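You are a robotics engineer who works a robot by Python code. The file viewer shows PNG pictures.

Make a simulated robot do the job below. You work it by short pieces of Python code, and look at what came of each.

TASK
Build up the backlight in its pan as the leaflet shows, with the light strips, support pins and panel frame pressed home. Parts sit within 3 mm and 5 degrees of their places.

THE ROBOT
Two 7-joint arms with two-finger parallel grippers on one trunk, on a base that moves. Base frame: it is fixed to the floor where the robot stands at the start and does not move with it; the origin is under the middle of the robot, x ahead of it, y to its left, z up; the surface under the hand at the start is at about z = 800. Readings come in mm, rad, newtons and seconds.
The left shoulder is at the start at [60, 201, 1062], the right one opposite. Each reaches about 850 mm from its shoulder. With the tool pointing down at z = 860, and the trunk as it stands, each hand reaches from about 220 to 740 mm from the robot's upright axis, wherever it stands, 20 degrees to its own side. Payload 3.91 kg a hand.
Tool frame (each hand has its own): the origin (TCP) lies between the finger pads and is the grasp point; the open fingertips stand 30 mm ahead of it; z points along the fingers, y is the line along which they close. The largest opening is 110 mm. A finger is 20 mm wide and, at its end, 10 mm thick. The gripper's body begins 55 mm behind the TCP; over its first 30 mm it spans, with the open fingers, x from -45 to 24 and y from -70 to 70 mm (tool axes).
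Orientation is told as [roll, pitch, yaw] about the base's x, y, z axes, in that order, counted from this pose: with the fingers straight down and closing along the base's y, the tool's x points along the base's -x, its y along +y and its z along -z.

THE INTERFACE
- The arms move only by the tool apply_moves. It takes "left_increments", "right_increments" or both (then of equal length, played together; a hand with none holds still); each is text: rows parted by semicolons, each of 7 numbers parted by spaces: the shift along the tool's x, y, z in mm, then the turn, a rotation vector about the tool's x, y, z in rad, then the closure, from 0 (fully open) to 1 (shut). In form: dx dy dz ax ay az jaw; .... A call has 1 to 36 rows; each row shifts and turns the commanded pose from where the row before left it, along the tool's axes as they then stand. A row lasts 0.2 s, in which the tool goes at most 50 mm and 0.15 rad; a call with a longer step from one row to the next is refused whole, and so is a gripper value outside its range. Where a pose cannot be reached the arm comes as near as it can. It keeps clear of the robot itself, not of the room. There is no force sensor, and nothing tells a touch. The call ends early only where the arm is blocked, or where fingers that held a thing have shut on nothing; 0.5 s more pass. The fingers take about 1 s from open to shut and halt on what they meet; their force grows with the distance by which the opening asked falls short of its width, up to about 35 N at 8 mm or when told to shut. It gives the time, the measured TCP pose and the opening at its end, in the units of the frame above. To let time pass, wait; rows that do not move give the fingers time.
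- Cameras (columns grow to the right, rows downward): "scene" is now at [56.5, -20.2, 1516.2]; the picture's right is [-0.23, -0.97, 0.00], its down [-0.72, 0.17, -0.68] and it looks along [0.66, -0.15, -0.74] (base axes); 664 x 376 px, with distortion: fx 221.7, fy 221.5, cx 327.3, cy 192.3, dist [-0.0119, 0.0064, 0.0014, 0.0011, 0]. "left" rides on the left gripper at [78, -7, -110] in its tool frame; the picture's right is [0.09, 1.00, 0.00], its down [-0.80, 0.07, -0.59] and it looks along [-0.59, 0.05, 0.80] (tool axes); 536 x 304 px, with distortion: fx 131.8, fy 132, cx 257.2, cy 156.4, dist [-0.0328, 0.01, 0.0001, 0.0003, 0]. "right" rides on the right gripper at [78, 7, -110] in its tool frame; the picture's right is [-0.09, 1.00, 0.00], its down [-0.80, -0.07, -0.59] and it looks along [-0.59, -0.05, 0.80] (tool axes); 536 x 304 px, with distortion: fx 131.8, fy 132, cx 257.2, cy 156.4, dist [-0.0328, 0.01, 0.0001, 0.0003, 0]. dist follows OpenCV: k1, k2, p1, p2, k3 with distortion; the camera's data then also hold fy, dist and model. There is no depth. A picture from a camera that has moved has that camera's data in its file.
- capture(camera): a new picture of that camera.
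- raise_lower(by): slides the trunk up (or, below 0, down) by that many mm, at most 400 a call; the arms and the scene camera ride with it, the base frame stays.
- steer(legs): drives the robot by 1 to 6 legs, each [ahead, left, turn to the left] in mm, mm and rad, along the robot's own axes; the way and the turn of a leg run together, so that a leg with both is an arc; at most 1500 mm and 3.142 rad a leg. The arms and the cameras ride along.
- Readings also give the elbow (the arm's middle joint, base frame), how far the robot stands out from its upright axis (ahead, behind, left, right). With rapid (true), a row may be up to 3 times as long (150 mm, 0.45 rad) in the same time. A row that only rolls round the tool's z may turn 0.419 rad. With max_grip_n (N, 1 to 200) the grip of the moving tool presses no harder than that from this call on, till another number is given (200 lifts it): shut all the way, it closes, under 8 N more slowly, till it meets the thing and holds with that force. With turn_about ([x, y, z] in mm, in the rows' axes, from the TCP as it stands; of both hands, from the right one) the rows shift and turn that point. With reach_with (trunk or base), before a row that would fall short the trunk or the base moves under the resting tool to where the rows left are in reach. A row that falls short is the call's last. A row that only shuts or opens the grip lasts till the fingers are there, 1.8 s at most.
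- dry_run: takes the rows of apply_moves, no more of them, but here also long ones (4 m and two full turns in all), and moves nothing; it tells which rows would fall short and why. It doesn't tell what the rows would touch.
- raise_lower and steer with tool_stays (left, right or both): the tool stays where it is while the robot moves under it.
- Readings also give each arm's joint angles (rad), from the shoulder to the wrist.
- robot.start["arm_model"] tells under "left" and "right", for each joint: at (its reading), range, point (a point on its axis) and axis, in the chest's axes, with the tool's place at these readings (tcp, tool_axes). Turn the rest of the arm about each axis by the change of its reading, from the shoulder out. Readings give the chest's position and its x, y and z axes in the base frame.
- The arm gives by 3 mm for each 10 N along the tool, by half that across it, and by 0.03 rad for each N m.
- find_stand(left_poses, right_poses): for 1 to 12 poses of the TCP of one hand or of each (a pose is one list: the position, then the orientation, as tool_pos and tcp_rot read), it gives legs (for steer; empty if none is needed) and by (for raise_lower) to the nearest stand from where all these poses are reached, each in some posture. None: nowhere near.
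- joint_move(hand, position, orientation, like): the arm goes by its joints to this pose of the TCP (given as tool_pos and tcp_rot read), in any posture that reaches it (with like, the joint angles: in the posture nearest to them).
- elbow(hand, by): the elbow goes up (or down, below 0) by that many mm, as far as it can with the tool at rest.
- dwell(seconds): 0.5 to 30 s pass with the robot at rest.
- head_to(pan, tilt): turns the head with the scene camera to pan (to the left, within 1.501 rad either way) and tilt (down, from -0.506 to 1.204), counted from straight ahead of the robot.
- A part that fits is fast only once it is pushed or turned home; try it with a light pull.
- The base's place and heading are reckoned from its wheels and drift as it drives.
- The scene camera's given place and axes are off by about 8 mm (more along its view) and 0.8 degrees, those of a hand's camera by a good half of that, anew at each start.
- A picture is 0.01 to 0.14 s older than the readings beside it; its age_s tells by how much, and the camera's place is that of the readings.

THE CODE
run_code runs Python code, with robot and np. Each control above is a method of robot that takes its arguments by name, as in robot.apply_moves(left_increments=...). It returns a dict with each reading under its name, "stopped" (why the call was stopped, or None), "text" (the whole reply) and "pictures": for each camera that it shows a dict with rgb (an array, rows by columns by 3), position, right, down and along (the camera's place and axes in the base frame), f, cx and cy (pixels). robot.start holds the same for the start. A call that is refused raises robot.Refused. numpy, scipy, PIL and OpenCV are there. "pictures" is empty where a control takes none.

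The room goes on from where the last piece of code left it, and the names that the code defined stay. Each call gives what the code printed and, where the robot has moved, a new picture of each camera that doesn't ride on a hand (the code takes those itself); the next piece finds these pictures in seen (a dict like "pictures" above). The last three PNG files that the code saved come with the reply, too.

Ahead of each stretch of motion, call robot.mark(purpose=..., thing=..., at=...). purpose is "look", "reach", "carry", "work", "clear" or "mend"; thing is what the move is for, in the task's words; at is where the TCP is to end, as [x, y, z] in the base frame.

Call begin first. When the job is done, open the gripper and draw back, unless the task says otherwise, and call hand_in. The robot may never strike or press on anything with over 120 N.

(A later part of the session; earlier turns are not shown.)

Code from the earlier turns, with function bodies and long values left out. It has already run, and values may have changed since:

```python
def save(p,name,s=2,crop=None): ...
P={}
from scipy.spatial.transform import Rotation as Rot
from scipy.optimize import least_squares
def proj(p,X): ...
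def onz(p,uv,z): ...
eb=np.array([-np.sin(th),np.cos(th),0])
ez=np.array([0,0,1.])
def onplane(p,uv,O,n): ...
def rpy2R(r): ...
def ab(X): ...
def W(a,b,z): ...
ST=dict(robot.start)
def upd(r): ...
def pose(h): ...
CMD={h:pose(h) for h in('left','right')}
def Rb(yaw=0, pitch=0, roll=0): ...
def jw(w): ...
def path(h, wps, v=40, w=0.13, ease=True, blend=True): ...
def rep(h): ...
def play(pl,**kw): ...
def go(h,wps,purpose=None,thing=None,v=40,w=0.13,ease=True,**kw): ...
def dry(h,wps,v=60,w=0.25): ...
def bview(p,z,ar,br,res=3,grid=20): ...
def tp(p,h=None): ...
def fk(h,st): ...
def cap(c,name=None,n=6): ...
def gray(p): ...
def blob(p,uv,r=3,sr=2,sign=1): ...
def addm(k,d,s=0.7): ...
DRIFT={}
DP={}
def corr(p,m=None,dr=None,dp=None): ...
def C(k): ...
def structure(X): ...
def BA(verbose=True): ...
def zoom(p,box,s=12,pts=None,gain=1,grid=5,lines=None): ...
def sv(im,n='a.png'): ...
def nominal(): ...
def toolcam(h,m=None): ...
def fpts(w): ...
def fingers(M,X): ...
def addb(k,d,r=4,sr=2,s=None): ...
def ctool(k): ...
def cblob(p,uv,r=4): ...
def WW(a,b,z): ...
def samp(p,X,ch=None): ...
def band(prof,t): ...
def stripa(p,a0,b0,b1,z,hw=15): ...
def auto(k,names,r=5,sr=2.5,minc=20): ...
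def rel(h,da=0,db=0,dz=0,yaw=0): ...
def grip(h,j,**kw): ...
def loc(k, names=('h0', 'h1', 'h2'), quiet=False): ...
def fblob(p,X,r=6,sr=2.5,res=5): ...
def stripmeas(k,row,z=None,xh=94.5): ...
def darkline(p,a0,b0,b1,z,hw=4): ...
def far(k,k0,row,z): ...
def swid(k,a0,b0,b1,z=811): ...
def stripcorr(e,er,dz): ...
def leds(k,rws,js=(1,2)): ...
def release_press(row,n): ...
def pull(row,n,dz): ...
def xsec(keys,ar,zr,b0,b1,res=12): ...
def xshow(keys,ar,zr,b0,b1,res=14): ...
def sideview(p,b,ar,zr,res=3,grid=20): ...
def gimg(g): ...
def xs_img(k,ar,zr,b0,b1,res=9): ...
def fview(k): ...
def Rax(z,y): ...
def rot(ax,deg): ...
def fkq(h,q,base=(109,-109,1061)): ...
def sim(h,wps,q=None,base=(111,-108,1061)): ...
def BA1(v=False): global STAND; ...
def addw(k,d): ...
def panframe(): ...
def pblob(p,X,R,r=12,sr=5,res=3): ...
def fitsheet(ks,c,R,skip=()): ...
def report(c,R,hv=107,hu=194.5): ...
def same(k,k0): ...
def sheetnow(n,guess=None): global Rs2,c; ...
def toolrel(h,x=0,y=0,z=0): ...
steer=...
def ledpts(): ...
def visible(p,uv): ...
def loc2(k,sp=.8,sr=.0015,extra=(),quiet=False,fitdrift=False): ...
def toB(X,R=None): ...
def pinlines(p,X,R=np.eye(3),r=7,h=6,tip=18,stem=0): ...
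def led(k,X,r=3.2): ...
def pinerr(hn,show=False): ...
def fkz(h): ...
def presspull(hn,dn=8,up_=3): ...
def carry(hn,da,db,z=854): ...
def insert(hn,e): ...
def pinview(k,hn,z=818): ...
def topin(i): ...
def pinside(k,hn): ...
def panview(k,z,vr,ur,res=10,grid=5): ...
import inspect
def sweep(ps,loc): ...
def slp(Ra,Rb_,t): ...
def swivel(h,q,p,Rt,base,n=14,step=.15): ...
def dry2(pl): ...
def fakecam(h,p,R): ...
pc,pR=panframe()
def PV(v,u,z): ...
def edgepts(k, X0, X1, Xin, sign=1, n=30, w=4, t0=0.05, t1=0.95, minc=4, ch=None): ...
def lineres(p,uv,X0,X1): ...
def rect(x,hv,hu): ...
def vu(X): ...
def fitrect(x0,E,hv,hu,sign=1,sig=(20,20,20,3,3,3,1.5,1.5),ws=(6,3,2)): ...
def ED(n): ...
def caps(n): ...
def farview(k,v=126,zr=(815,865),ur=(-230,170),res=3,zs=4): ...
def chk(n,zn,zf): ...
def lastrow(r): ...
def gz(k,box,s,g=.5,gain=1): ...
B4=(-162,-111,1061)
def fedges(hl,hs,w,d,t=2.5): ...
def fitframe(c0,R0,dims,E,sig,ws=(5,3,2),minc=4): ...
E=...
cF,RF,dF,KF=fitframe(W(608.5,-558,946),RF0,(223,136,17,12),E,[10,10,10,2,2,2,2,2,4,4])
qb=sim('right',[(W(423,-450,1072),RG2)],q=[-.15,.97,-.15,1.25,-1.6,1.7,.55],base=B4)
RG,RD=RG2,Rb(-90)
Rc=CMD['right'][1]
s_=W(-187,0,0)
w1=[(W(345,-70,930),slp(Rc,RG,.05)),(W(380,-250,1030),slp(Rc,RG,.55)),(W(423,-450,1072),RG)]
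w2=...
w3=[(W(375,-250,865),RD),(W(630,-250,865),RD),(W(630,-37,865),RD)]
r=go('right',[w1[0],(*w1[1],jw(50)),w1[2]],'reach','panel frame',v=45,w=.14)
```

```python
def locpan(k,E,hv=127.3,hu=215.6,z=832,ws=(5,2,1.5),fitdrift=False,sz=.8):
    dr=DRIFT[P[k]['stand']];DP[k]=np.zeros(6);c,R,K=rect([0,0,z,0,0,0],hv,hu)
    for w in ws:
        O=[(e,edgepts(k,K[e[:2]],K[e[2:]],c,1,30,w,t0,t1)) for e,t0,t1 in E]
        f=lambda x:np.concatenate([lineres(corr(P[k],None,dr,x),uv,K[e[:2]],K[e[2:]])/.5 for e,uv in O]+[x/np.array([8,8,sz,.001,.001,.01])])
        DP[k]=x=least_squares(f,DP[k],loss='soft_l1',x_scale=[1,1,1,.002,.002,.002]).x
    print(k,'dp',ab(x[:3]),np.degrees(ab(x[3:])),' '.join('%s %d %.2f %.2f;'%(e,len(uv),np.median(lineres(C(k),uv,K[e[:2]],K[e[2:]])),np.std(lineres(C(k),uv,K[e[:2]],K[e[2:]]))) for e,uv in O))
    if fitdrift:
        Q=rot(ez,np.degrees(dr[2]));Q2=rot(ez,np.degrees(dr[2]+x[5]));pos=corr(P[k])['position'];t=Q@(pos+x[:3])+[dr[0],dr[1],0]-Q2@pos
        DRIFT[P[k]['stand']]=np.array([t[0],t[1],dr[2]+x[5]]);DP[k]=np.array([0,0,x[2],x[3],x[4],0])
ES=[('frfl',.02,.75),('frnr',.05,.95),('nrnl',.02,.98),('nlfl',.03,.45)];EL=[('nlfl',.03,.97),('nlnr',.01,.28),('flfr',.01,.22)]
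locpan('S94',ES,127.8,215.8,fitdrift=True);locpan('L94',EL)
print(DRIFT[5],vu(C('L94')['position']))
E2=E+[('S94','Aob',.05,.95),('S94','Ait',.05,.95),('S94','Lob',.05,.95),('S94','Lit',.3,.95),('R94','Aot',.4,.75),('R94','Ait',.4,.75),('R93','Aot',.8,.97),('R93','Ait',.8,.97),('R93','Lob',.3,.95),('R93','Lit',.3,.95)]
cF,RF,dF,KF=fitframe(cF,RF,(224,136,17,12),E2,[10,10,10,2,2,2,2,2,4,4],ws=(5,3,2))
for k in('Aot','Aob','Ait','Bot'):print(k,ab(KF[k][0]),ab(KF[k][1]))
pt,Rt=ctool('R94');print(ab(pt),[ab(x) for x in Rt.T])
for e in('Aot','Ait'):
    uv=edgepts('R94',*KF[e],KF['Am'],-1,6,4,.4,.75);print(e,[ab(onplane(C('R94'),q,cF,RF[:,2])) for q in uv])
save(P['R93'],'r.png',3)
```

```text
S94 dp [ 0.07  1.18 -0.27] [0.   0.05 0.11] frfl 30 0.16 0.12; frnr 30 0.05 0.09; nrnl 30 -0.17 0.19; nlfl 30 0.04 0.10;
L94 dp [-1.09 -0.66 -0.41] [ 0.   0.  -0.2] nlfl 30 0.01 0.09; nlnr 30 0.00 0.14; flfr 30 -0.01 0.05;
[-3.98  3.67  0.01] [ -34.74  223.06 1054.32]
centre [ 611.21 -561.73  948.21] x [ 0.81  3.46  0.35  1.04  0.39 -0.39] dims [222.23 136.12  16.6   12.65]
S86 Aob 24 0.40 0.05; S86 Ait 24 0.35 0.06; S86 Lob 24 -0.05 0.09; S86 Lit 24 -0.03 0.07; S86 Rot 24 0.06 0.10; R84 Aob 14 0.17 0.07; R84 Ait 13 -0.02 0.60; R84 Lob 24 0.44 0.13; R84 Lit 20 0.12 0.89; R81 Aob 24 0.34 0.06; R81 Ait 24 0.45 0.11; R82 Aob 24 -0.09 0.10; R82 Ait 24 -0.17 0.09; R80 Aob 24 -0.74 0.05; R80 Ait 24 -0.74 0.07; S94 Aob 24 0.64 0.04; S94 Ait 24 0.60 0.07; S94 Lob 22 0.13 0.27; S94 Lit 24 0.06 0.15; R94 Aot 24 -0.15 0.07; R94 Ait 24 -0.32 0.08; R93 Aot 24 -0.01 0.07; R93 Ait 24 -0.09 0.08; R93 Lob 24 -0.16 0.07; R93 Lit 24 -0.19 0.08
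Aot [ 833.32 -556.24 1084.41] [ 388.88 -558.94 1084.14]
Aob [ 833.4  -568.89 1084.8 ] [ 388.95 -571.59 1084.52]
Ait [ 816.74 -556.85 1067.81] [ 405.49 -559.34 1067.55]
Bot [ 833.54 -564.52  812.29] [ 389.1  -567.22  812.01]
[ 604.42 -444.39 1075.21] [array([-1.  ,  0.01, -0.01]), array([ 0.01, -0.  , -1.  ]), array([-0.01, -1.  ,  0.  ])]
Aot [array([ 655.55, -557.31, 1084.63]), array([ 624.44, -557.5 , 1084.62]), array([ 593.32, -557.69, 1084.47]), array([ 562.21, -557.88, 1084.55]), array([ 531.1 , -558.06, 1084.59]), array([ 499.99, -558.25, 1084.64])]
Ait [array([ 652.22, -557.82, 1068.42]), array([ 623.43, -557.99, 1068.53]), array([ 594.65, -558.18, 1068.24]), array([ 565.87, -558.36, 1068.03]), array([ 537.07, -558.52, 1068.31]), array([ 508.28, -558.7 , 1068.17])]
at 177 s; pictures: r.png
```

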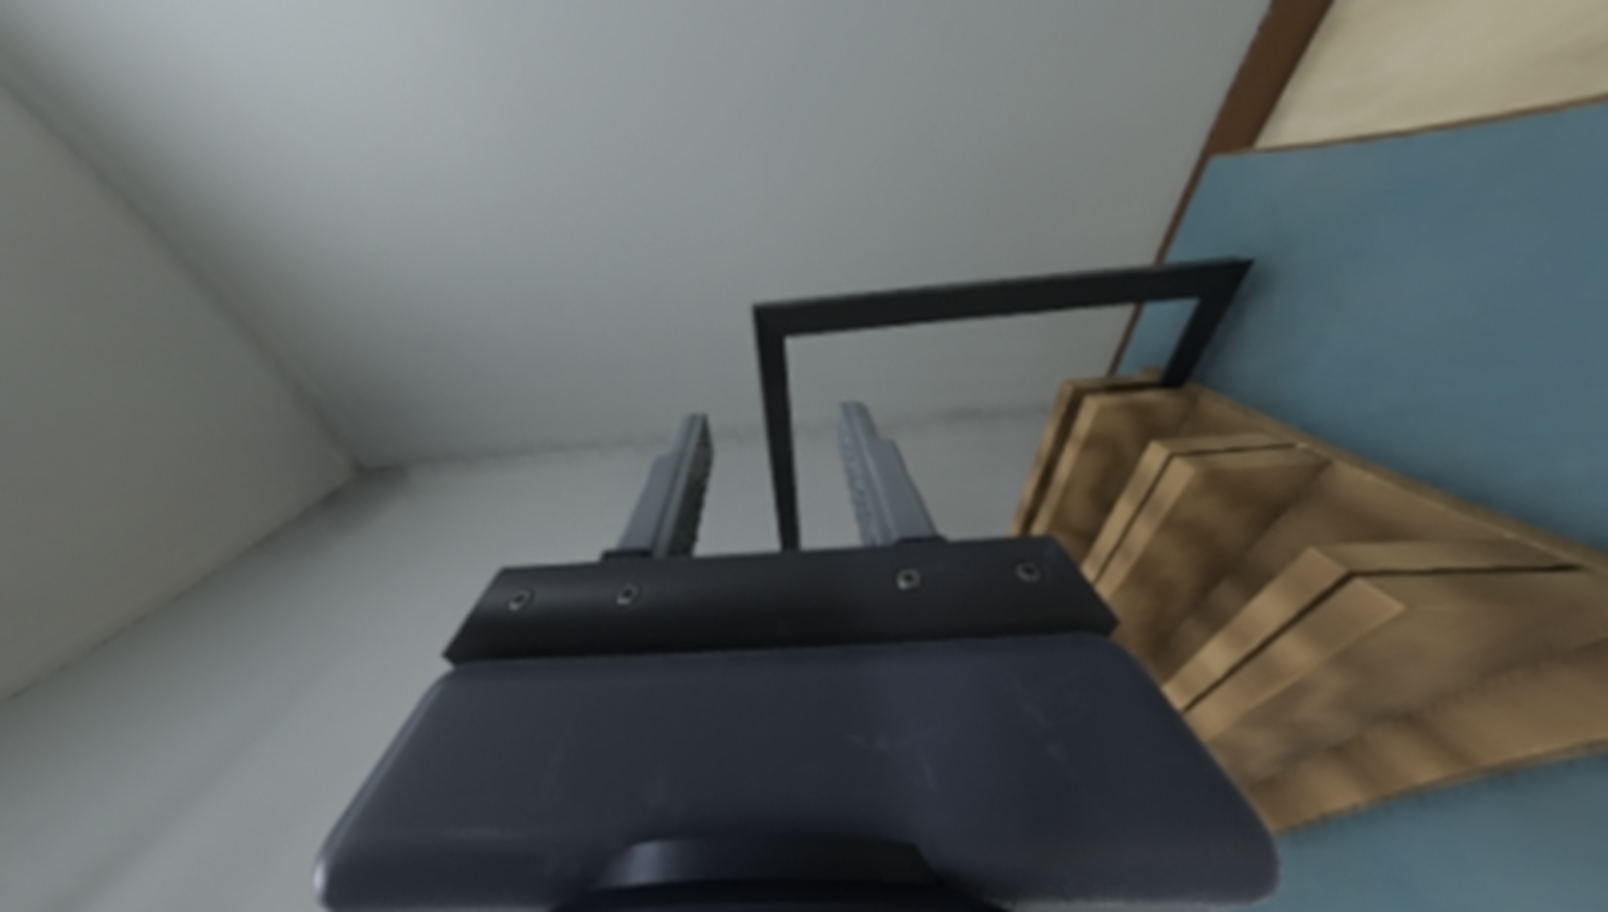

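```python
p_,R_=rel('right',6,-92,1,yaw=.6)
r=go('right',[(p_,R_,jw(36))],'reach','panel frame',v=22);lastrow(r)
caps(95)
pt,Rt=ctool('R95');print(ab(pt),[np.round(ab(x)*57.3,2) for x in Rt.T])
for k in('R94','R95'):
  for e in('Aot','Ait'):
    uv=edgepts(k,*KF[e],KF['Am'],-1,6,4,.58,.75);print(k,e,np.array([ab(onplane(C(k),q,cF,RF[:,2]))[2] for q in uv]))
save(P['R95'],'r.png',3);sv(gz('S95',(370,110,470,250),8,.8,1.8),'a.png')
```

```text
right abz [ 606.58 -548.59 1075.  ] err [-10.87  -2.93   2.  ] rot err deg [-0.13 -0.23 -0.7 ] w 37.4 q [-0.225, 0.963, -0.459, 1.288, 1.562, -1.522, -2.491] chest [59.2, -102.3, 1061.1] t 179.2 stopped None
['left_elbow: [241.2, 111.4, 1348.6]', 'right_elbow: [429.5, -221.8, 1262.7]']
[ 608.96 -535.93 1075.85] [array([-57.3 ,  -0.16,  -0.33]), array([  0.33,   0.02, -57.3 ]), array([  0.16, -57.3 ,  -0.02])]
R94 Aot [1084.47 1084.51 1084.32 1084.66 1084.53 1084.64]
R94 Ait [1068.51 1068.19 1068.08 1068.27 1068.3  1068.17]
R95 Aot [1083.85 1083.99 1084.08 1083.89 1084.02 1083.9 ]
R95 Ait [1067.18 1067.06 1067.05 1067.05 1066.84 1066.87]
at 179 s; pictures: scene, r.png, a.png
```

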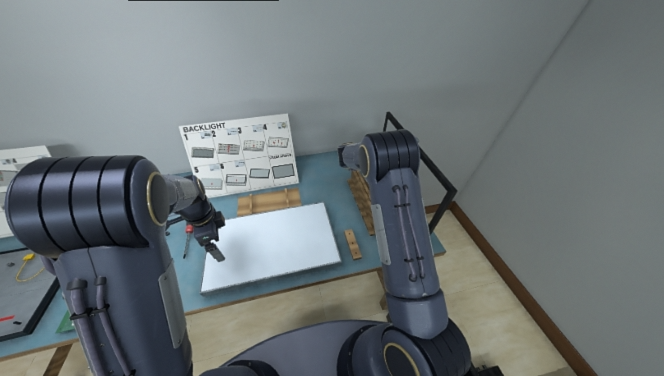

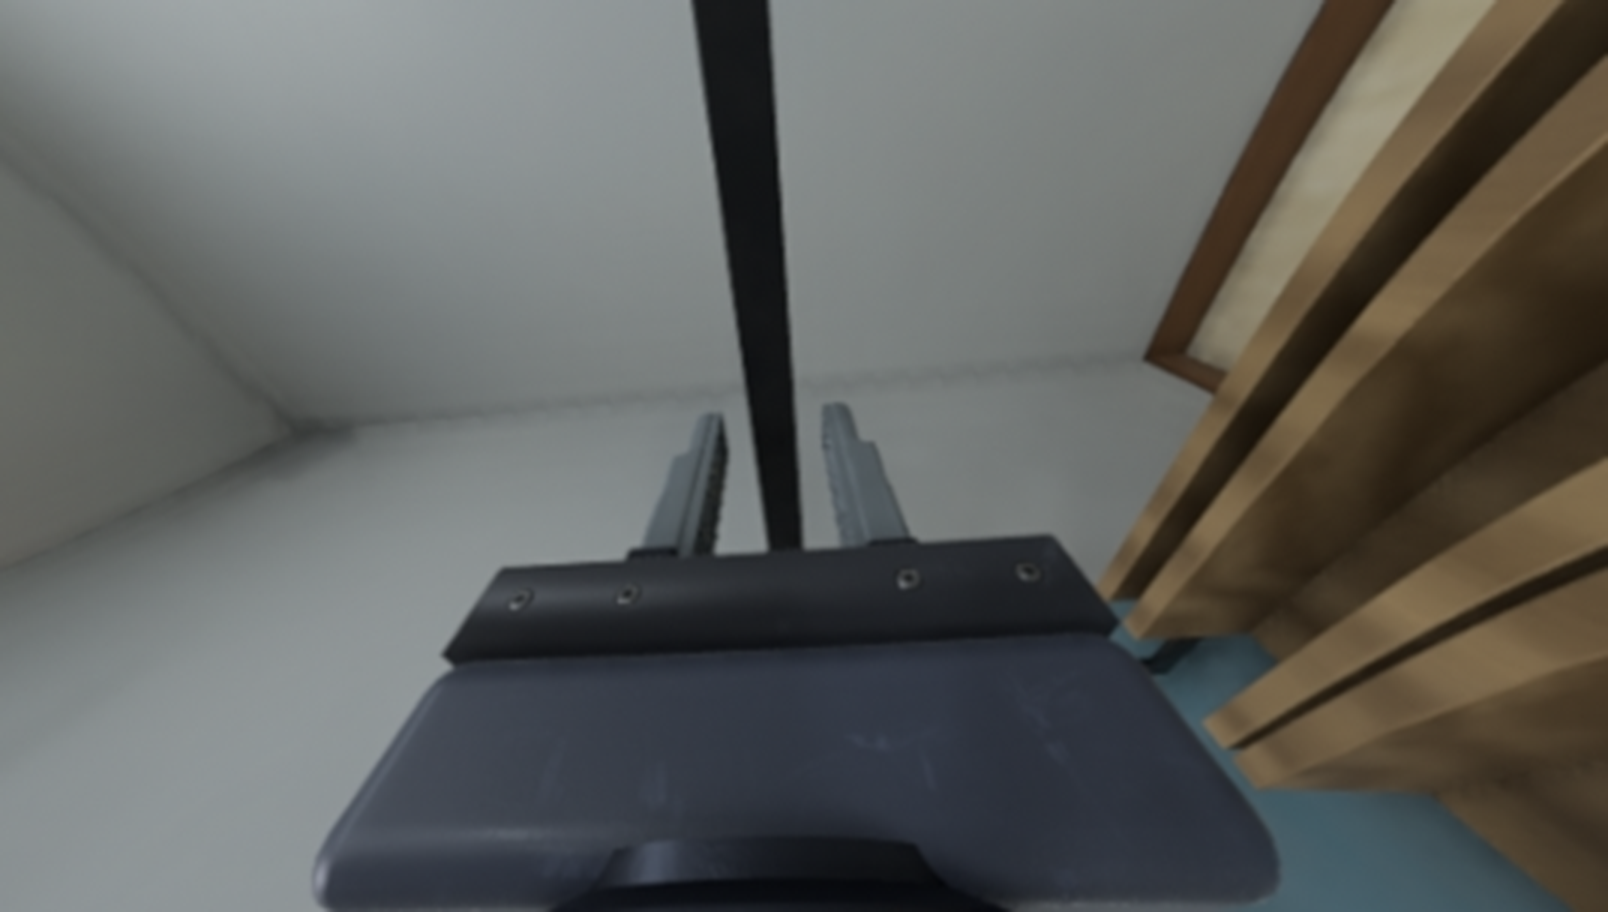

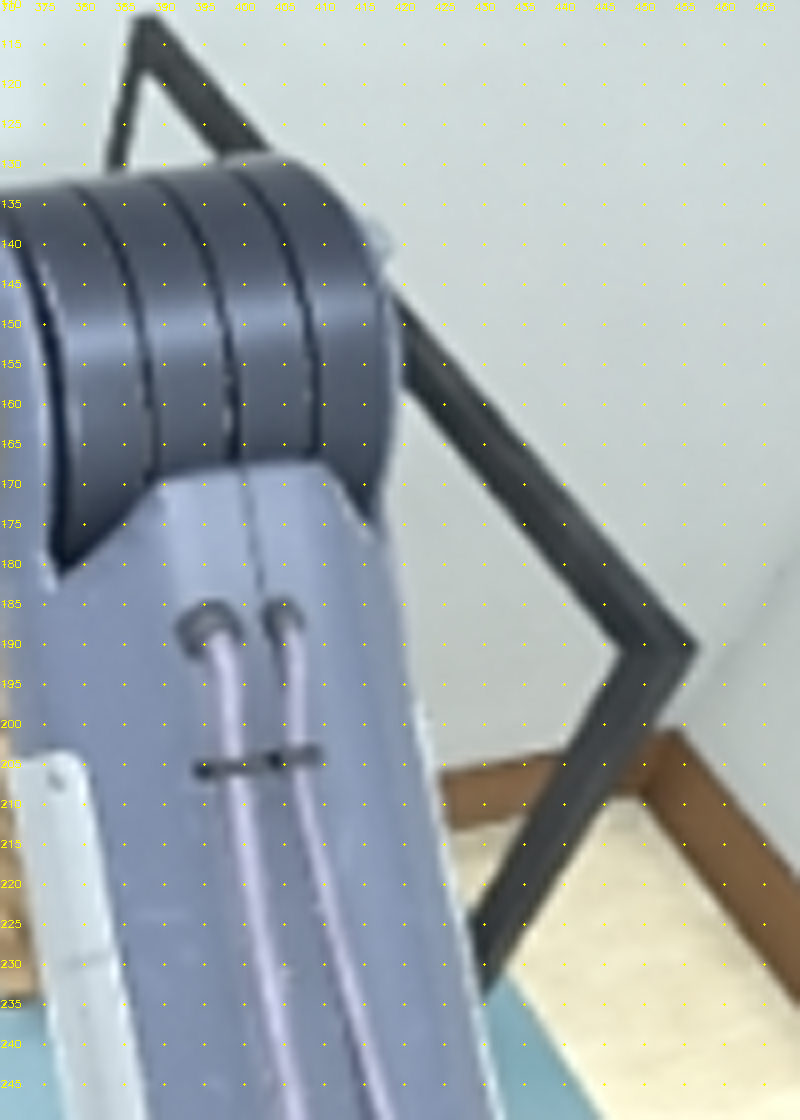

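```python
for k in('S86','S94','R84','R80','R81','R82'):
  for e,z in(('Aob',1084),('Ait',1067)):
    uv=edgepts(k,*KF[e],KF['Am'],-1,4,4,.5,.7);print(k,e,np.array([ab(onz(C(k),q,z))[1] for q in uv]))
tip=[proj(C('S95'),pt+Rt@[x,y,30]) for x in(-10,10) for y in(-18.7,-28.7)]
sv(zoom(P['S95'],(405,128,430,160),25,pts=tip,gain=1.6),'a.png')
uv=edgepts('R93',*KF['Bot'],KF['Bm'],-1,5,4,.92,.99);print([ab(onz(C('R93'),q,812)) for q in uv])
```

```text
S86 Aob [-568.27 -568.25 -568.89 -569.03]
S86 Ait [-556.82 -556.93 -556.83 -557.12]
S94 Aob [-567.87 -567.63 -568.09 -568.14]
S94 Ait [-555.88 -555.92 -555.75 -555.93]
R84 Aob [-570.9]
R84 Ait [-564.36]
R80 Aob [-571.82 -571.9  -572.06 -572.06]
R80 Ait [-559.94 -559.55 -559.88 -559.84]
R81 Aob [-570.26 -570.41 -570.67 -570.74]
R81 Ait [-558.   -558.06 -558.14 -558.16]
R82 Aob [-570.77 -570.99 -570.92 -571.04]
R82 Ait [-558.9  -558.89 -558.98 -558.89]
[array([ 424.99, -565.02,  812.  ]), array([ 417.29, -564.9 ,  812.  ]), array([ 409.62, -564.72,  812.  ]), array([ 401.78, -565.3 ,  812.  ]), array([ 394.04, -565.38,  812.  ])]
at 179 s; pictures: a.png
```

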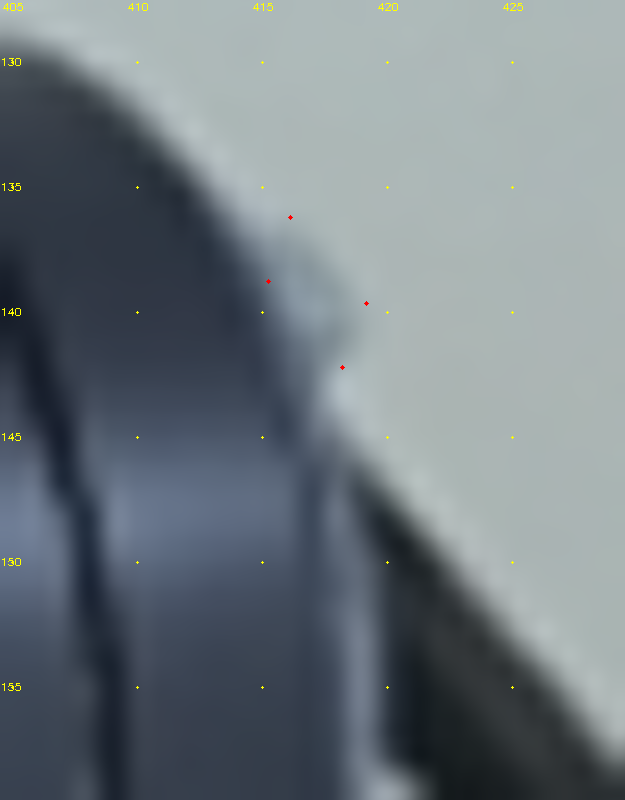

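```python
robot.mark(purpose='reach',thing='panel frame',at=[float(x) for x in CMD['right'][0]])
r=grip('right',1.0);cap('right','R96')
if ST['right_width']>10:
    r=go('right',[rel('right',0,-3,40)],'carry','panel frame',v=12);lastrow(r)
caps(97)
sv(np.hstack([gz(k,(220,100,300,190),9,.8,1.5) for k in('R96','R97')]),'a.png');save(P['R97'],'r.png',2);sv(gz('S97',(370,90,480,250),7,.8,1.8),'b.png')
```

```text
right abz [ 606.85 -548.35 1074.8 ] err [-10.6   -2.69   1.8 ] rot err deg [-0.24 -0.06 -0.59] w 17.0 q [-0.225, 0.965, -0.459, 1.286, 1.56, -1.524, -2.491] chest [59.1, -102.2, 1061.1] t 180.0 stopped None
right abz [ 605.72 -551.05 1114.2 ] err [-11.74  -2.39   1.2 ] rot err deg [ 0.1  -0.46 -0.7 ] w 16.7 q [-0.248, 0.894, -0.463, 1.271, 1.552, -1.525, -2.573] chest [59.2, -102.3, 1061.1] t 181.3 stopped None
['left_elbow: [241.2, 111.4, 1348.6]', 'right_elbow: [414.6, -230.2, 1281.1]']
at 181 s; pictures: scene, a.png, r.png, b.png
```

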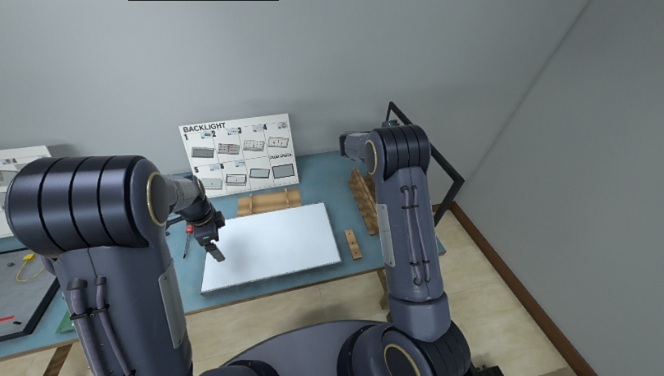

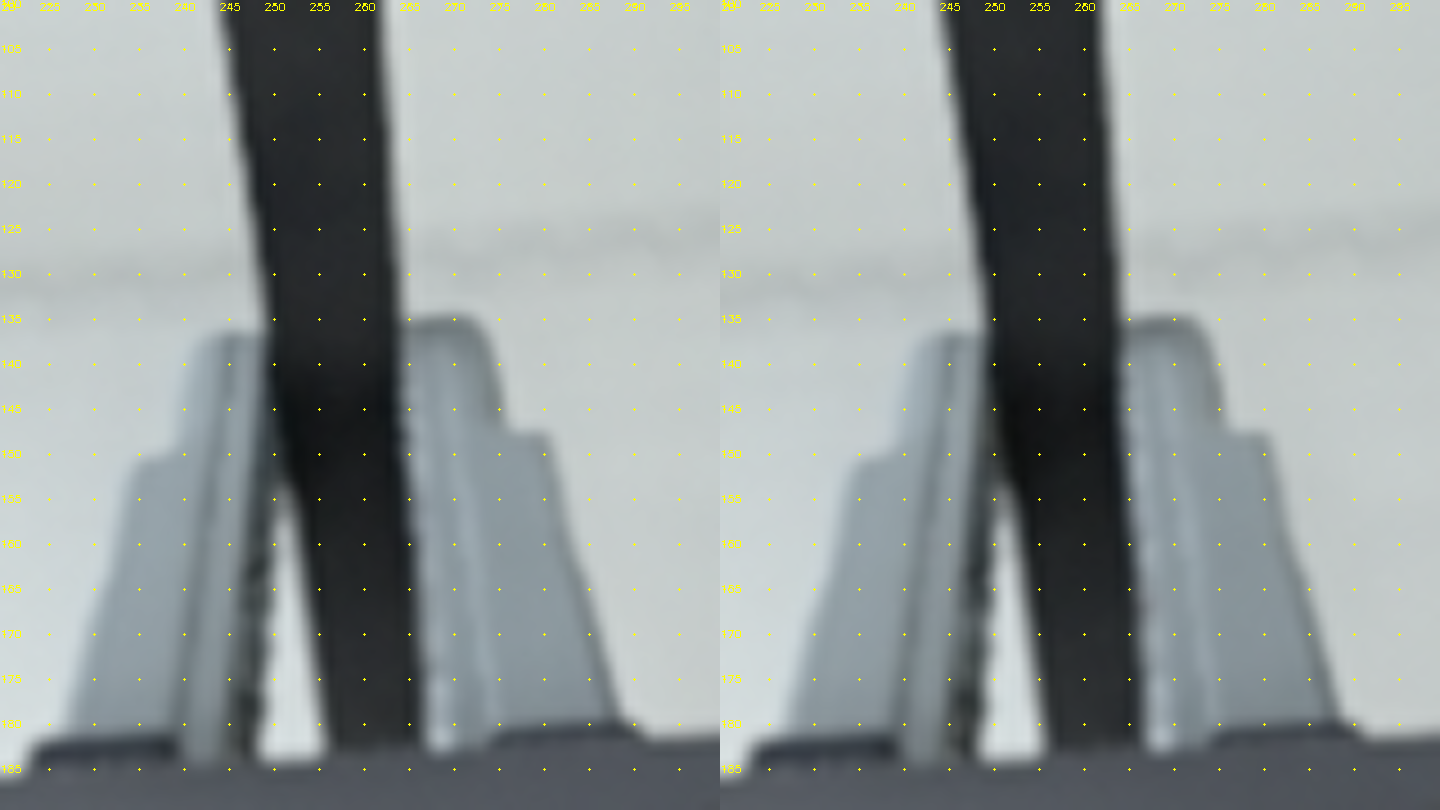

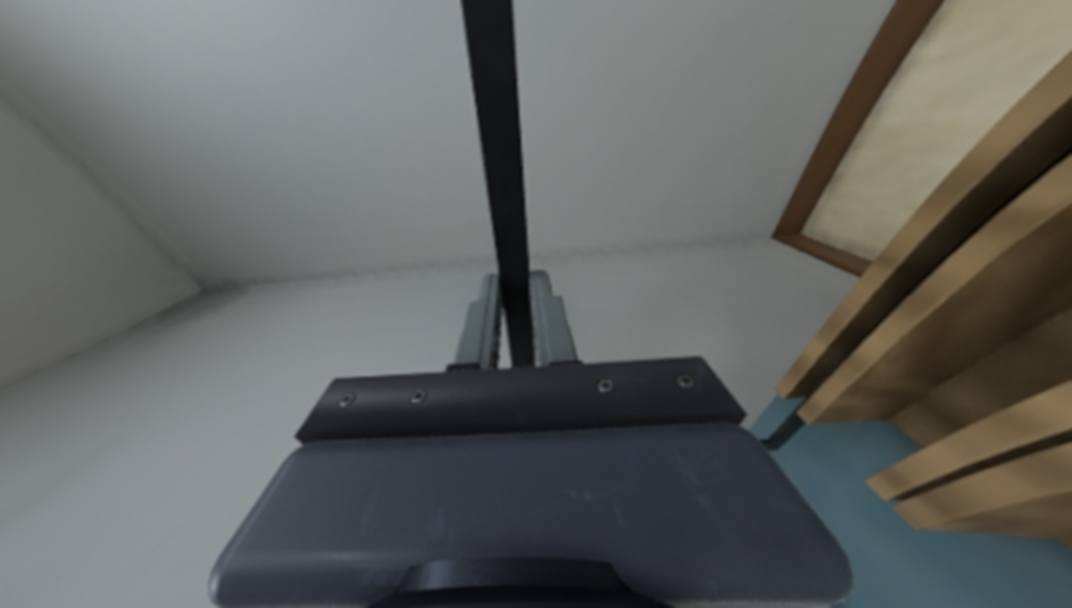

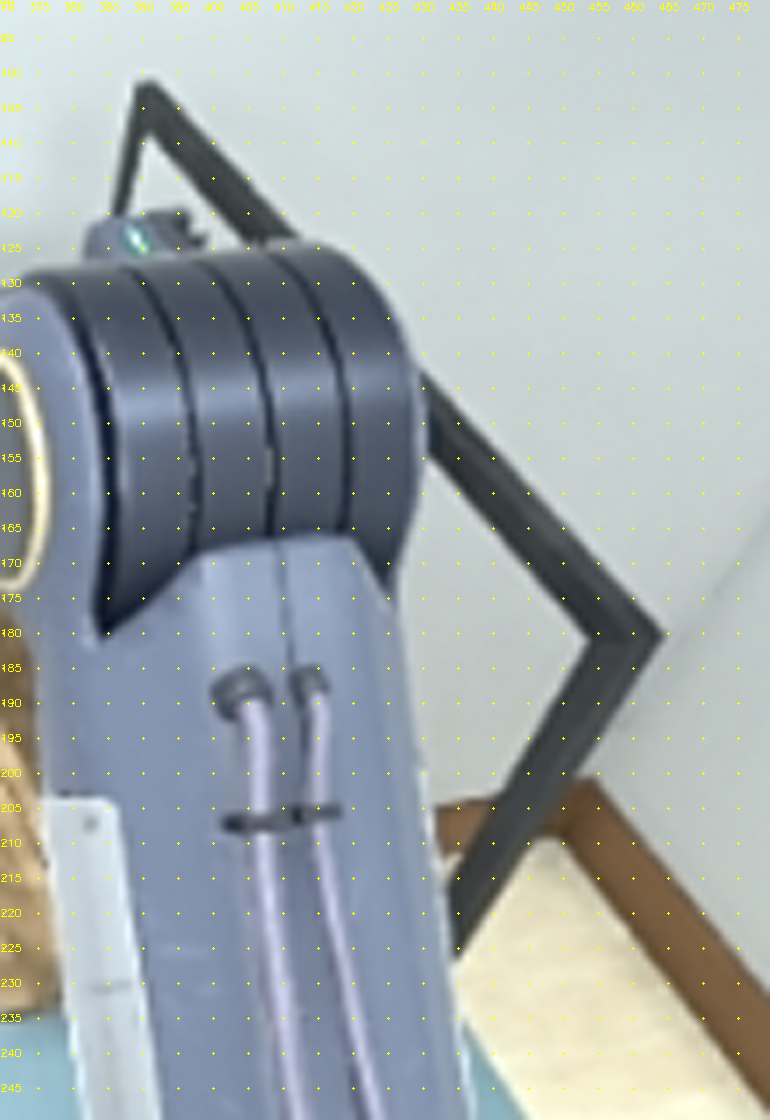

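```python
B5=(30.7,-114,1061)
FL=[(224,-9,35),(-224,-9,35),(-224,264,35),(224,264,35)]
FP=np.vstack([np.linspace(FL[i],FL[(i+1)%4],30) for i in range(4)])
def segd(X,A,B): t=np.clip((X-A)@(B-A)/((B-A)@(B-A)),0,1);return np.linalg.norm(X-A-t[:,None]*(B-A),axis=1).min()
def ikq(h,q,p,Rt,base):
    for it in range(12):
        pts,ax,R=fkq(h,q,base);J=np.vstack([np.cross(ax,pts[-1]-pts[:7]).T/300,ax.T]);e=np.r_[(p-pts[-1])/300,Rot.from_matrix(Rt@R.T).as_rotvec()]
        q=q+np.clip(J.T@np.linalg.solve(J@J.T+1e-4*np.eye(6),e),-.2,.2)
    return q,pts
def clear(ps):
    q=np.array(ST['right_joint angles']);L=fkq('left',ST['left_joint angles'],B5)[0];pl_,Rl=pose('left')
    for p,R,j in ps:
        q,A=ikq('right',q,p,R,B5);X=p+FP@R.T;Y=np.array([ab(x) for x in X])+[1,10,0]
        dr_=min(segd(X,A[i],A[i+1]) for i in range(1,5));dl=min(segd(X,L[i],L[i+1]) for i in range(1,6));df=min(segd(X,pl_+Rl@[0,y,30],pl_+Rl@[0,y,-100]) for y in(-60,60))
        m=(Y[:,0]>465)&(Y[:,0]<760)&(Y[:,1]<-395)&(Y[:,1]>-600)
        print(np.round(ab(p)),'armR %d armL %d fingL %d'%(dr_,dl,df),'zmin %d'%Y[:,2].min(),'over rack',int(Y[m,2].min()) if m.any() else '-','a %d..%d'%(Y[:,0].min(),Y[:,0].max()),q)
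Rc=CMD['right'][1];pcur=CMD['right'][0];RD=toB(pc,Rb(-90+.17))[1];pE=toB(PV(-128,0,888));print(ab(pE))
wps=[(pcur+W(0,0,50),Rc,None,18),(W(560,-500,1175),slp(Rc,RD,.12)),(W(470,-410,1140),slp(Rc,RD,.45)),(W(415,-320,1060),slp(Rc,RD,.8)),(W(385,-240,980),RD),(W(378,-170,898),RD,None,30),(pE+W(3,-8,0),RD,None,25)]
ps=path('right',wps,35,.1);clear(ps)
dry('right',wps,v=35,w=.1) if len(ps)<=36 else dry('right',[w[:2] for w in wps],v=45,w=.14)
```

```text
[376.83 -46.07 888.  ]
[ 617. -549. 1122.] armR 240 armL 670 fingL 675 zmin 857 over rack 857 a 394..842 [-0.23  0.9  -0.47  1.24  1.55 -1.51 -2.61]
[ 617. -549. 1139.] armR 240 armL 666 fingL 675 zmin 875 over rack 875 a 394..842 [-0.24  0.87 -0.47  1.22  1.55 -1.52 -2.65]
[ 617. -549. 1157.] armR 240 armL 663 fingL 675 zmin 892 over rack 892 a 394..842 [-0.25  0.85 -0.47  1.21  1.54 -1.52 -2.69]
[ 603. -537. 1166.] armR 240 armL 642 fingL 646 zmin 893 over rack 895 a 379..836 [-0.29  0.81 -0.46  1.23  1.59 -1.57 -2.68]
[ 581. -518. 1171.] armR 236 armL 612 fingL 602 zmin 885 over rack 893 a 356..826 [-0.33  0.77 -0.44  1.27  1.65 -1.64 -2.63]
[ 559. -499. 1175.] armR 226 armL 581 fingL 557 zmin 880 over rack 893 a 335..816 [-0.37  0.72 -0.42  1.31  1.72 -1.71 -2.57]
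[ 547. -487. 1170.] armR 210 armL 560 fingL 518 zmin 868 over rack 885 a 324..814 [-0.38  0.71 -0.4   1.31  1.79 -1.76 -2.51]
[ 534. -474. 1165.] armR 195 armL 536 fingL 480 zmin 859 over rack 876 a 315..812 [-0.39  0.69 -0.38  1.32  1.86 -1.8  -2.44]
[ 522. -462. 1160.] armR 184 armL 510 fingL 444 zmin 852 over rack 895 a 308..808 [-0.4   0.67 -0.36  1.33  1.94 -1.83 -2.37]
[ 509. -449. 1155.] armR 176 armL 479 fingL 408 zmin 848 over rack 914 a 302..803 [-0.42  0.65 -0.35  1.34  2.01 -1.85 -2.29]
[ 496. -436. 1150.] armR 173 armL 448 fingL 374 zmin 847 over rack 932 a 297..797 [-0.43  0.62 -0.33  1.36  2.09 -1.87 -2.21]
[ 484. -424. 1145.] armR 174 armL 419 fingL 342 zmin 848 over rack 947 a 294..790 [-0.44  0.59 -0.32  1.39  2.16 -1.88 -2.12]
[ 471. -411. 1140.] armR 180 armL 390 fingL 312 zmin 852 over rack 960 a 292..782 [-0.45  0.56 -0.31  1.42  2.24 -1.88 -2.03]
[ 463. -399. 1130.] armR 195 armL 365 fingL 287 zmin 853 over rack 967 a 295..777 [-0.46  0.54 -0.3   1.44  2.32 -1.85 -1.94]
[ 456. -387. 1120.] armR 213 armL 341 fingL 266 zmin 856 over rack 975 a 300..772 [-0.46  0.51 -0.29  1.47  2.39 -1.82 -1.85]
[ 449. -375. 1109.] armR 232 armL 319 fingL 248 zmin 862 over rack 977 a 306..765 [-0.46  0.49 -0.28  1.51  2.45 -1.78 -1.76]
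[ 442. -364. 1099.] armR 235 armL 299 fingL 232 zmin 869 over rack 979 a 313..757 [-0.47  0.46 -0.28  1.55  2.52 -1.72 -1.67]
[ 434. -352. 1088.] armR 238 armL 280 fingL 212 zmin 878 over rack 986 a 320..747 [-0.47  0.43 -0.27  1.6   2.57 -1.66 -1.59]
[ 427. -340. 1078.] armR 239 armL 262 fingL 197 zmin 889 over rack 987 a 328..736 [-0.48  0.4  -0.26  1.65  2.62 -1.59 -1.51]
[ 420. -328. 1067.] armR 240 armL 245 fingL 187 zmin 902 over rack 987 a 336..724 [-0.49  0.37 -0.26  1.71  2.67 -1.51 -1.43]
[ 413. -314. 1054.] armR 240 armL 229 fingL 177 zmin 913 over rack 985 a 345..711 [-0.49  0.34 -0.25  1.78  2.71 -1.42 -1.35]
[ 406. -295. 1035.] armR 240 armL 214 fingL 162 zmin 920 over rack 976 a 353..697 [-0.51  0.33 -0.25  1.85  2.75 -1.3  -1.26]
[ 399. -277. 1017.] armR 240 armL 200 fingL 143 zmin 927 over rack 968 a 362..681 [-0.52  0.32 -0.24  1.93  2.77 -1.17 -1.17]
[ 392. -258.  998.] armR 240 armL 188 fingL 125 zmin 936 over rack 957 a 370..665 [-0.53  0.31 -0.23  2.01  2.8  -1.04 -1.08]
[ 385. -240.  980.] armR 240 armL 177 fingL 106 zmin 944 over rack 944 a 375..651 [-0.55  0.32 -0.23  2.09  2.81 -0.89 -0.99]
[ 383. -221.  958.] armR 240 armL 182 fingL 88 zmin 922 over rack 922 a 373..649 [-0.57  0.4  -0.22  2.1   2.8  -0.81 -0.93]
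[ 381. -202.  936.] armR 240 armL 191 fingL 69 zmin 900 over rack 900 a 371..647 [-0.6   0.48 -0.21  2.11  2.8  -0.73 -0.88]
[ 379. -183.  914.] armR 240 armL 204 fingL 56 zmin 878 over rack 878 a 369..645 [-0.62  0.57 -0.21  2.11  2.8  -0.66 -0.83]
[ 378. -163.  897.] armR 240 armL 214 fingL 52 zmin 862 over rack - a 368..644 [-0.65  0.64 -0.2   2.09  2.81 -0.61 -0.78]
[ 378. -139.  895.] armR 240 armL 212 fingL 44 zmin 860 over rack - a 368..645 [-0.69  0.69 -0.18  2.05  2.83 -0.62 -0.73]
[ 379. -115.  893.] armR 240 armL 213 fingL 46 zmin 858 over rack - a 369..645 [-0.73  0.74 -0.17  2.    2.84 -0.64 -0.7 ]
[379. -90. 891.] armR 240 armL 217 fingL 53 zmin 856 over rack - a 369..645 [-0.77  0.78 -0.15  1.95  2.86 -0.66 -0.66]
[380. -66. 889.] armR 240 armL 223 fingL 68 zmin 854 over rack - a 369..646 [-0.8   0.83 -0.14  1.89  2.88 -0.68 -0.63]
[380. -54. 888.] armR 240 armL 227 fingL 77 zmin 852 over rack - a 370..646 [-0.81  0.85 -0.13  1.86  2.88 -0.69 -0.62]
33 every row is in reach
at 181 s; pictures: scene
```

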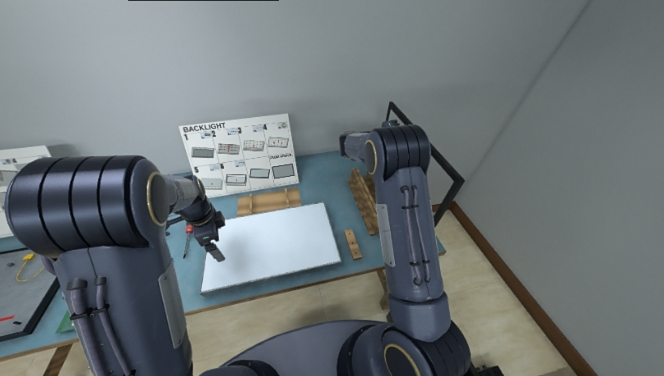

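```python
wps=[(pcur+W(0,0,60),Rc,None,20),(W(560,-500,1210),slp(Rc,RD,.12)),(W(470,-400,1185),slp(Rc,RD,.45)),(W(415,-310,1090),slp(Rc,RD,.8)),(W(385,-230,985),RD)]
ps=path('right',wps,35,.1);clear(ps)
d=dry('right',wps,v=35,w=.1)
if 'every row' in d['text']:
    r=go('right',wps,'carry','panel frame',v=35,w=.1);lastrow(r)
    caps(98);same('L98','L94')
    save(P['S98'],'s.png',2);save(P['R98'],'r.png',2);save(P['L98'],'l.png',2)
```

```text
[ 617. -549. 1123.] armR 240 armL 670 fingL 675 zmin 858 over rack 858 a 394..842 [-0.23  0.9  -0.47  1.24  1.55 -1.51 -2.61]
[ 617. -549. 1142.] armR 240 armL 666 fingL 675 zmin 877 over rack 877 a 394..842 [-0.25  0.87 -0.47  1.22  1.55 -1.52 -2.65]
[ 617. -549. 1161.] armR 240 armL 662 fingL 675 zmin 897 over rack 897 a 394..842 [-0.26  0.84 -0.47  1.2   1.54 -1.52 -2.7 ]
[ 609. -542. 1178.] armR 240 armL 648 fingL 658 zmin 909 over rack 910 a 385..839 [-0.28  0.81 -0.47  1.2   1.57 -1.55 -2.72]
[ 587. -523. 1192.] armR 236 armL 615 fingL 614 zmin 910 over rack 917 a 362..829 [-0.33  0.75 -0.45  1.23  1.63 -1.63 -2.7 ]
[ 565. -505. 1206.] armR 225 armL 582 fingL 569 zmin 914 over rack 926 a 340..819 [-0.38  0.7  -0.43  1.25  1.69 -1.71 -2.68]
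[ 551. -490. 1207.] armR 204 armL 556 fingL 528 zmin 908 over rack 923 a 327..815 [-0.4   0.68 -0.42  1.25  1.75 -1.77 -2.63]
[ 538. -476. 1204.] armR 187 armL 532 fingL 488 zmin 899 over rack 918 a 318..812 [-0.42  0.67 -0.4   1.25  1.82 -1.82 -2.56]
[ 526. -462. 1200.] armR 172 armL 504 fingL 449 zmin 893 over rack 931 a 310..809 [-0.44  0.65 -0.38  1.25  1.89 -1.87 -2.49]
[ 513. -448. 1197.] armR 161 armL 470 fingL 411 zmin 890 over rack 953 a 304..805 [-0.45  0.63 -0.37  1.26  1.97 -1.91 -2.42]
[ 501. -434. 1194.] armR 155 armL 436 fingL 375 zmin 889 over rack 971 a 299..799 [-0.47  0.61 -0.35  1.27  2.04 -1.94 -2.34]
[ 488. -420. 1190.] armR 155 armL 403 fingL 341 zmin 891 over rack 988 a 295..793 [-0.48  0.58 -0.34  1.28  2.12 -1.96 -2.25]
[ 476. -406. 1187.] armR 161 armL 371 fingL 309 zmin 895 over rack 1001 a 292..785 [-0.5   0.55 -0.33  1.31  2.19 -1.98 -2.15]
[ 466. -394. 1178.] armR 175 armL 344 fingL 281 zmin 897 over rack 1016 a 294..779 [-0.51  0.53 -0.31  1.33  2.27 -1.97 -2.05]
[ 459. -382. 1166.] armR 194 armL 320 fingL 259 zmin 897 over rack 1016 a 298..774 [-0.51  0.51 -0.31  1.36  2.35 -1.94 -1.95]
[ 452. -370. 1154.] armR 216 armL 298 fingL 241 zmin 899 over rack 1021 a 304..768 [-0.52  0.48 -0.3   1.4   2.43 -1.9  -1.85]
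[ 445. -358. 1141.] armR 227 armL 278 fingL 228 zmin 904 over rack 1021 a 310..760 [-0.52  0.46 -0.29  1.45  2.5  -1.85 -1.75]
[ 437. -347. 1129.] armR 232 armL 260 fingL 208 zmin 910 over rack 1021 a 317..751 [-0.53  0.43 -0.29  1.5   2.56 -1.79 -1.65]
[ 430. -335. 1116.] armR 235 armL 243 fingL 192 zmin 918 over rack 1021 a 325..741 [-0.54  0.4  -0.28  1.55  2.62 -1.72 -1.56]
[ 423. -323. 1104.] armR 238 armL 227 fingL 180 zmin 928 over rack 1020 a 333..730 [-0.54  0.37 -0.28  1.62  2.67 -1.65 -1.48]
[ 416. -311. 1092.] armR 240 armL 212 fingL 173 zmin 939 over rack 1021 a 341..717 [-0.55  0.33 -0.28  1.68  2.71 -1.56 -1.4 ]
[ 409. -294. 1069.] armR 240 armL 199 fingL 160 zmin 941 over rack 1008 a 349..703 [-0.56  0.32 -0.27  1.77  2.75 -1.44 -1.3 ]
[ 402. -276. 1045.] armR 240 armL 187 fingL 142 zmin 943 over rack 992 a 358..689 [-0.57  0.31 -0.26  1.85  2.78 -1.3  -1.21]
[ 395. -257. 1021.] armR 240 armL 177 fingL 123 zmin 945 over rack 977 a 366..673 [-0.58  0.31 -0.26  1.94  2.81 -1.15 -1.12]
[ 388. -239.  997.] armR 240 armL 170 fingL 105 zmin 948 over rack 959 a 374..656 [-0.6   0.32 -0.26  2.03  2.82 -0.99 -1.03]
[ 385. -230.  985.] armR 240 armL 167 fingL 96 zmin 950 over rack 950 a 375..651 [-0.61  0.33 -0.25  2.07  2.83 -0.9  -0.98]
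25 every row is in reach
right abz [ 378.88 -225.75  984.  ] err [-6.12  4.25 -1.  ] rot err deg [-0.29 -0.23 -0.72] w 16.7 q [-0.668, 0.339, -0.286, 2.08, 2.838, -0.892, -0.956] chest [57.8, -103.1, 1060.8] t 187.5 stopped None
['left_elbow: [244.0, 109.1, 1346.7]', 'right_elbow: [261.4, -304.1, 1385.4]']
at 188 s; pictures: scene, s.png, r.png, l.png
```

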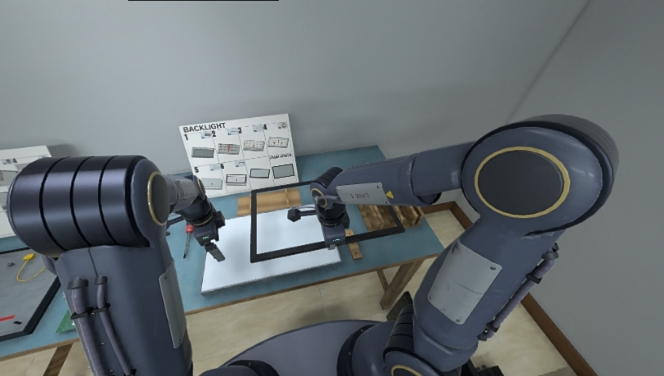

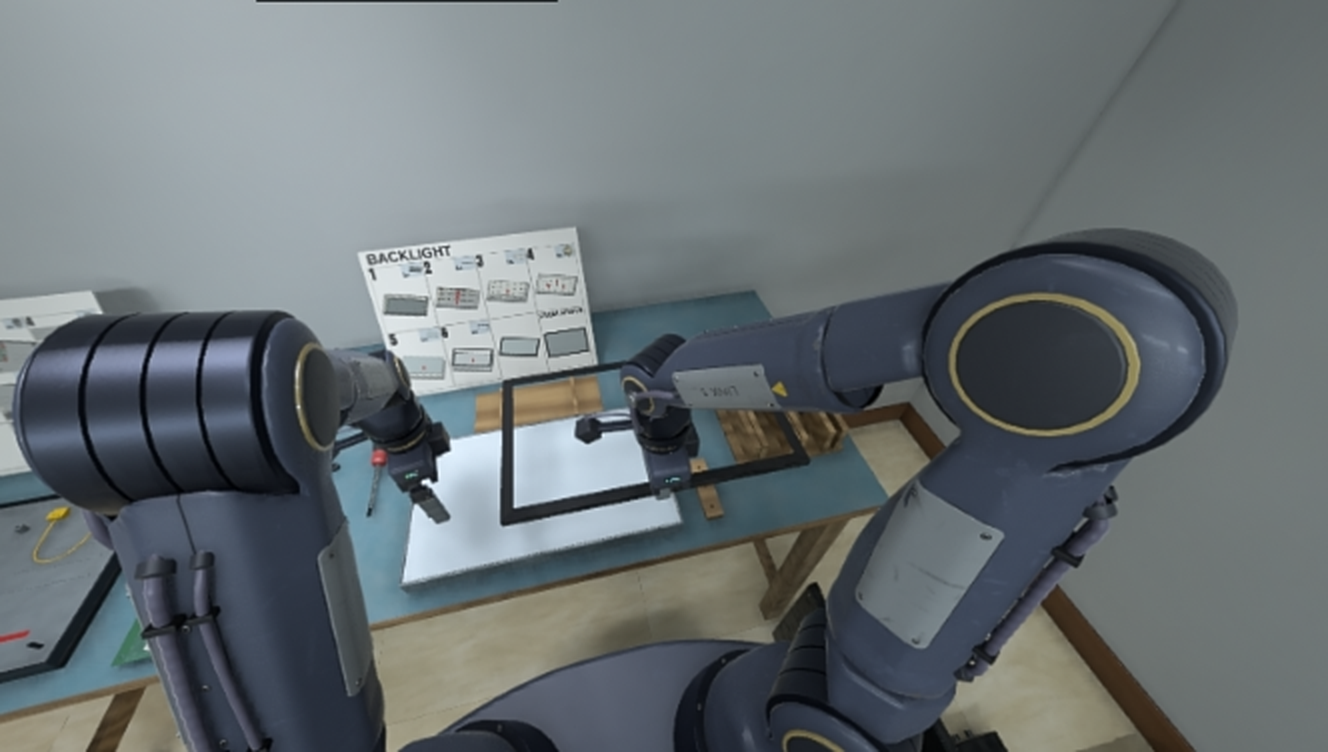

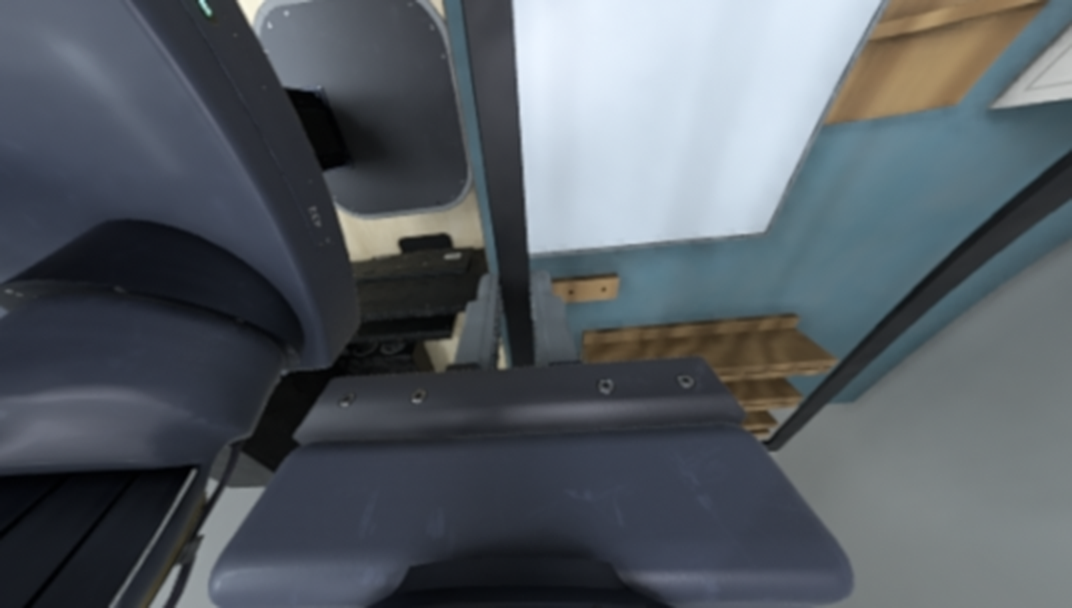

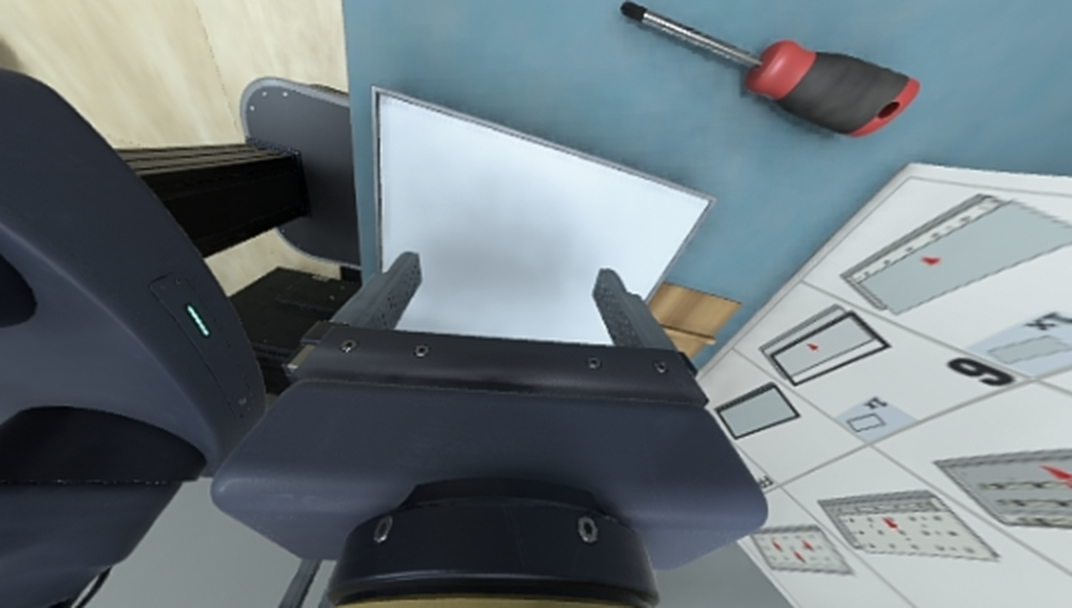

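```python
locpan('S98',[('frfl',.6,.75),('nrnl',.02,.98),('nlfl',.03,.45),('frnr',.8,.97)],127.8,215.8)
locpan('R98',[('frfl',.02,.35),('frnr',.03,.9)],127.8,215.8)
pt,Rt=ctool('R98');print(vu(pt))
def frep(c,R,dims):
    K={n:vu(c+R@[sx*dims[0],sy*dims[1],0]) for n,(sx,sy) in dict(nl=(1,1),fl=(1,-1),fr=(-1,-1),nr=(-1,1)).items()}
    e=np.degrees(Rot.from_matrix(pR.T@R@np.array([[0,1,0],[-1,0,0],[0,0,1.]])).as_rotvec());print('c',vu(c),'rot(v,u,z)',e,K)
RT=np.diag([1,-1,-1.])
E3=[('S98','Aob',.55,.97),('S98','Ait',.55,.97),('S98','Aob',.03,.25),('S98','Ait',.03,.25),('S98','Lot',.05,.95),('S98','Lib',.05,.95),('S98','Bot',.55,.97),('S98','Bib',.55,.97),('S98','Rot',.7,.97),('R98','Aot',.45,.7),('R98','Ait',.55,.7),('R98','Bot',.15,.65),('R98','Bib',.4,.65)]
cF,RF,dF,KF=fitframe(pt+Rt@[-1,128,24],Rt@RT,(223,136.5,17,12),E3,[10,10,10,4,2,2,1.5,1.5,1.5,1.5],ws=(4,2,1.5),minc=3)
frep(cF,RF,dF);print('in tool',Rt.T@(cF-pt),Rt.T@(cF+RF@[0,128,0]-pt))
```

```text
S98 dp [ 0.4  -0.16 -0.66] [-0.01  0.05  0.1 ] frfl 27 0.11 0.31; nrnl 30 -0.05 0.29; nlfl 30 0.00 0.10; frnr 30 -0.02 0.09;
R98 dp [-3.31 -1.26 -0.02] [0.   0.   0.06] frfl 30 -0.00 0.04; frnr 30 0.01 0.08;
[-127.53 -180.82  984.18]
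centre [ 502.67 -218.25  963.36] x [2.78 0.84 2.53 1.91 0.17 0.28] dims [220.45 135.39  16.95  11.7 ]
S98 Aob 24 0.05 0.06; S98 Ait 24 0.06 0.06; S98 Aob 24 -0.03 0.06; S98 Ait 24 0.01 0.10; S98 Lot 24 0.10 0.17; S98 Lib 24 -0.13 0.09; S98 Bot 24 -0.09 0.09; S98 Bib 24 0.09 0.10; S98 Rot 24 0.01 0.09; R98 Aot 24 0.07 0.23; R98 Ait 24 -0.07 0.11; R98 Bot 19 0.20 0.08; R98 Bib 19 -0.20 0.02
c [  -0.25 -181.05  963.36] rot(v,u,z) [-0.52  1.62 -0.57] {'nl': array([-133.43,   40.73,  965.13]), 'fl': array([137.23,  38.02, 957.5 ]), 'fr': array([ 132.92, -402.84,  961.59]), 'nr': array([-137.74, -400.12,  969.22])}
in tool [  1.78 127.16  21.47] [ 1.15 -0.77 17.2 ]
at 188 s; pictures: none, as the robot has not moved
```

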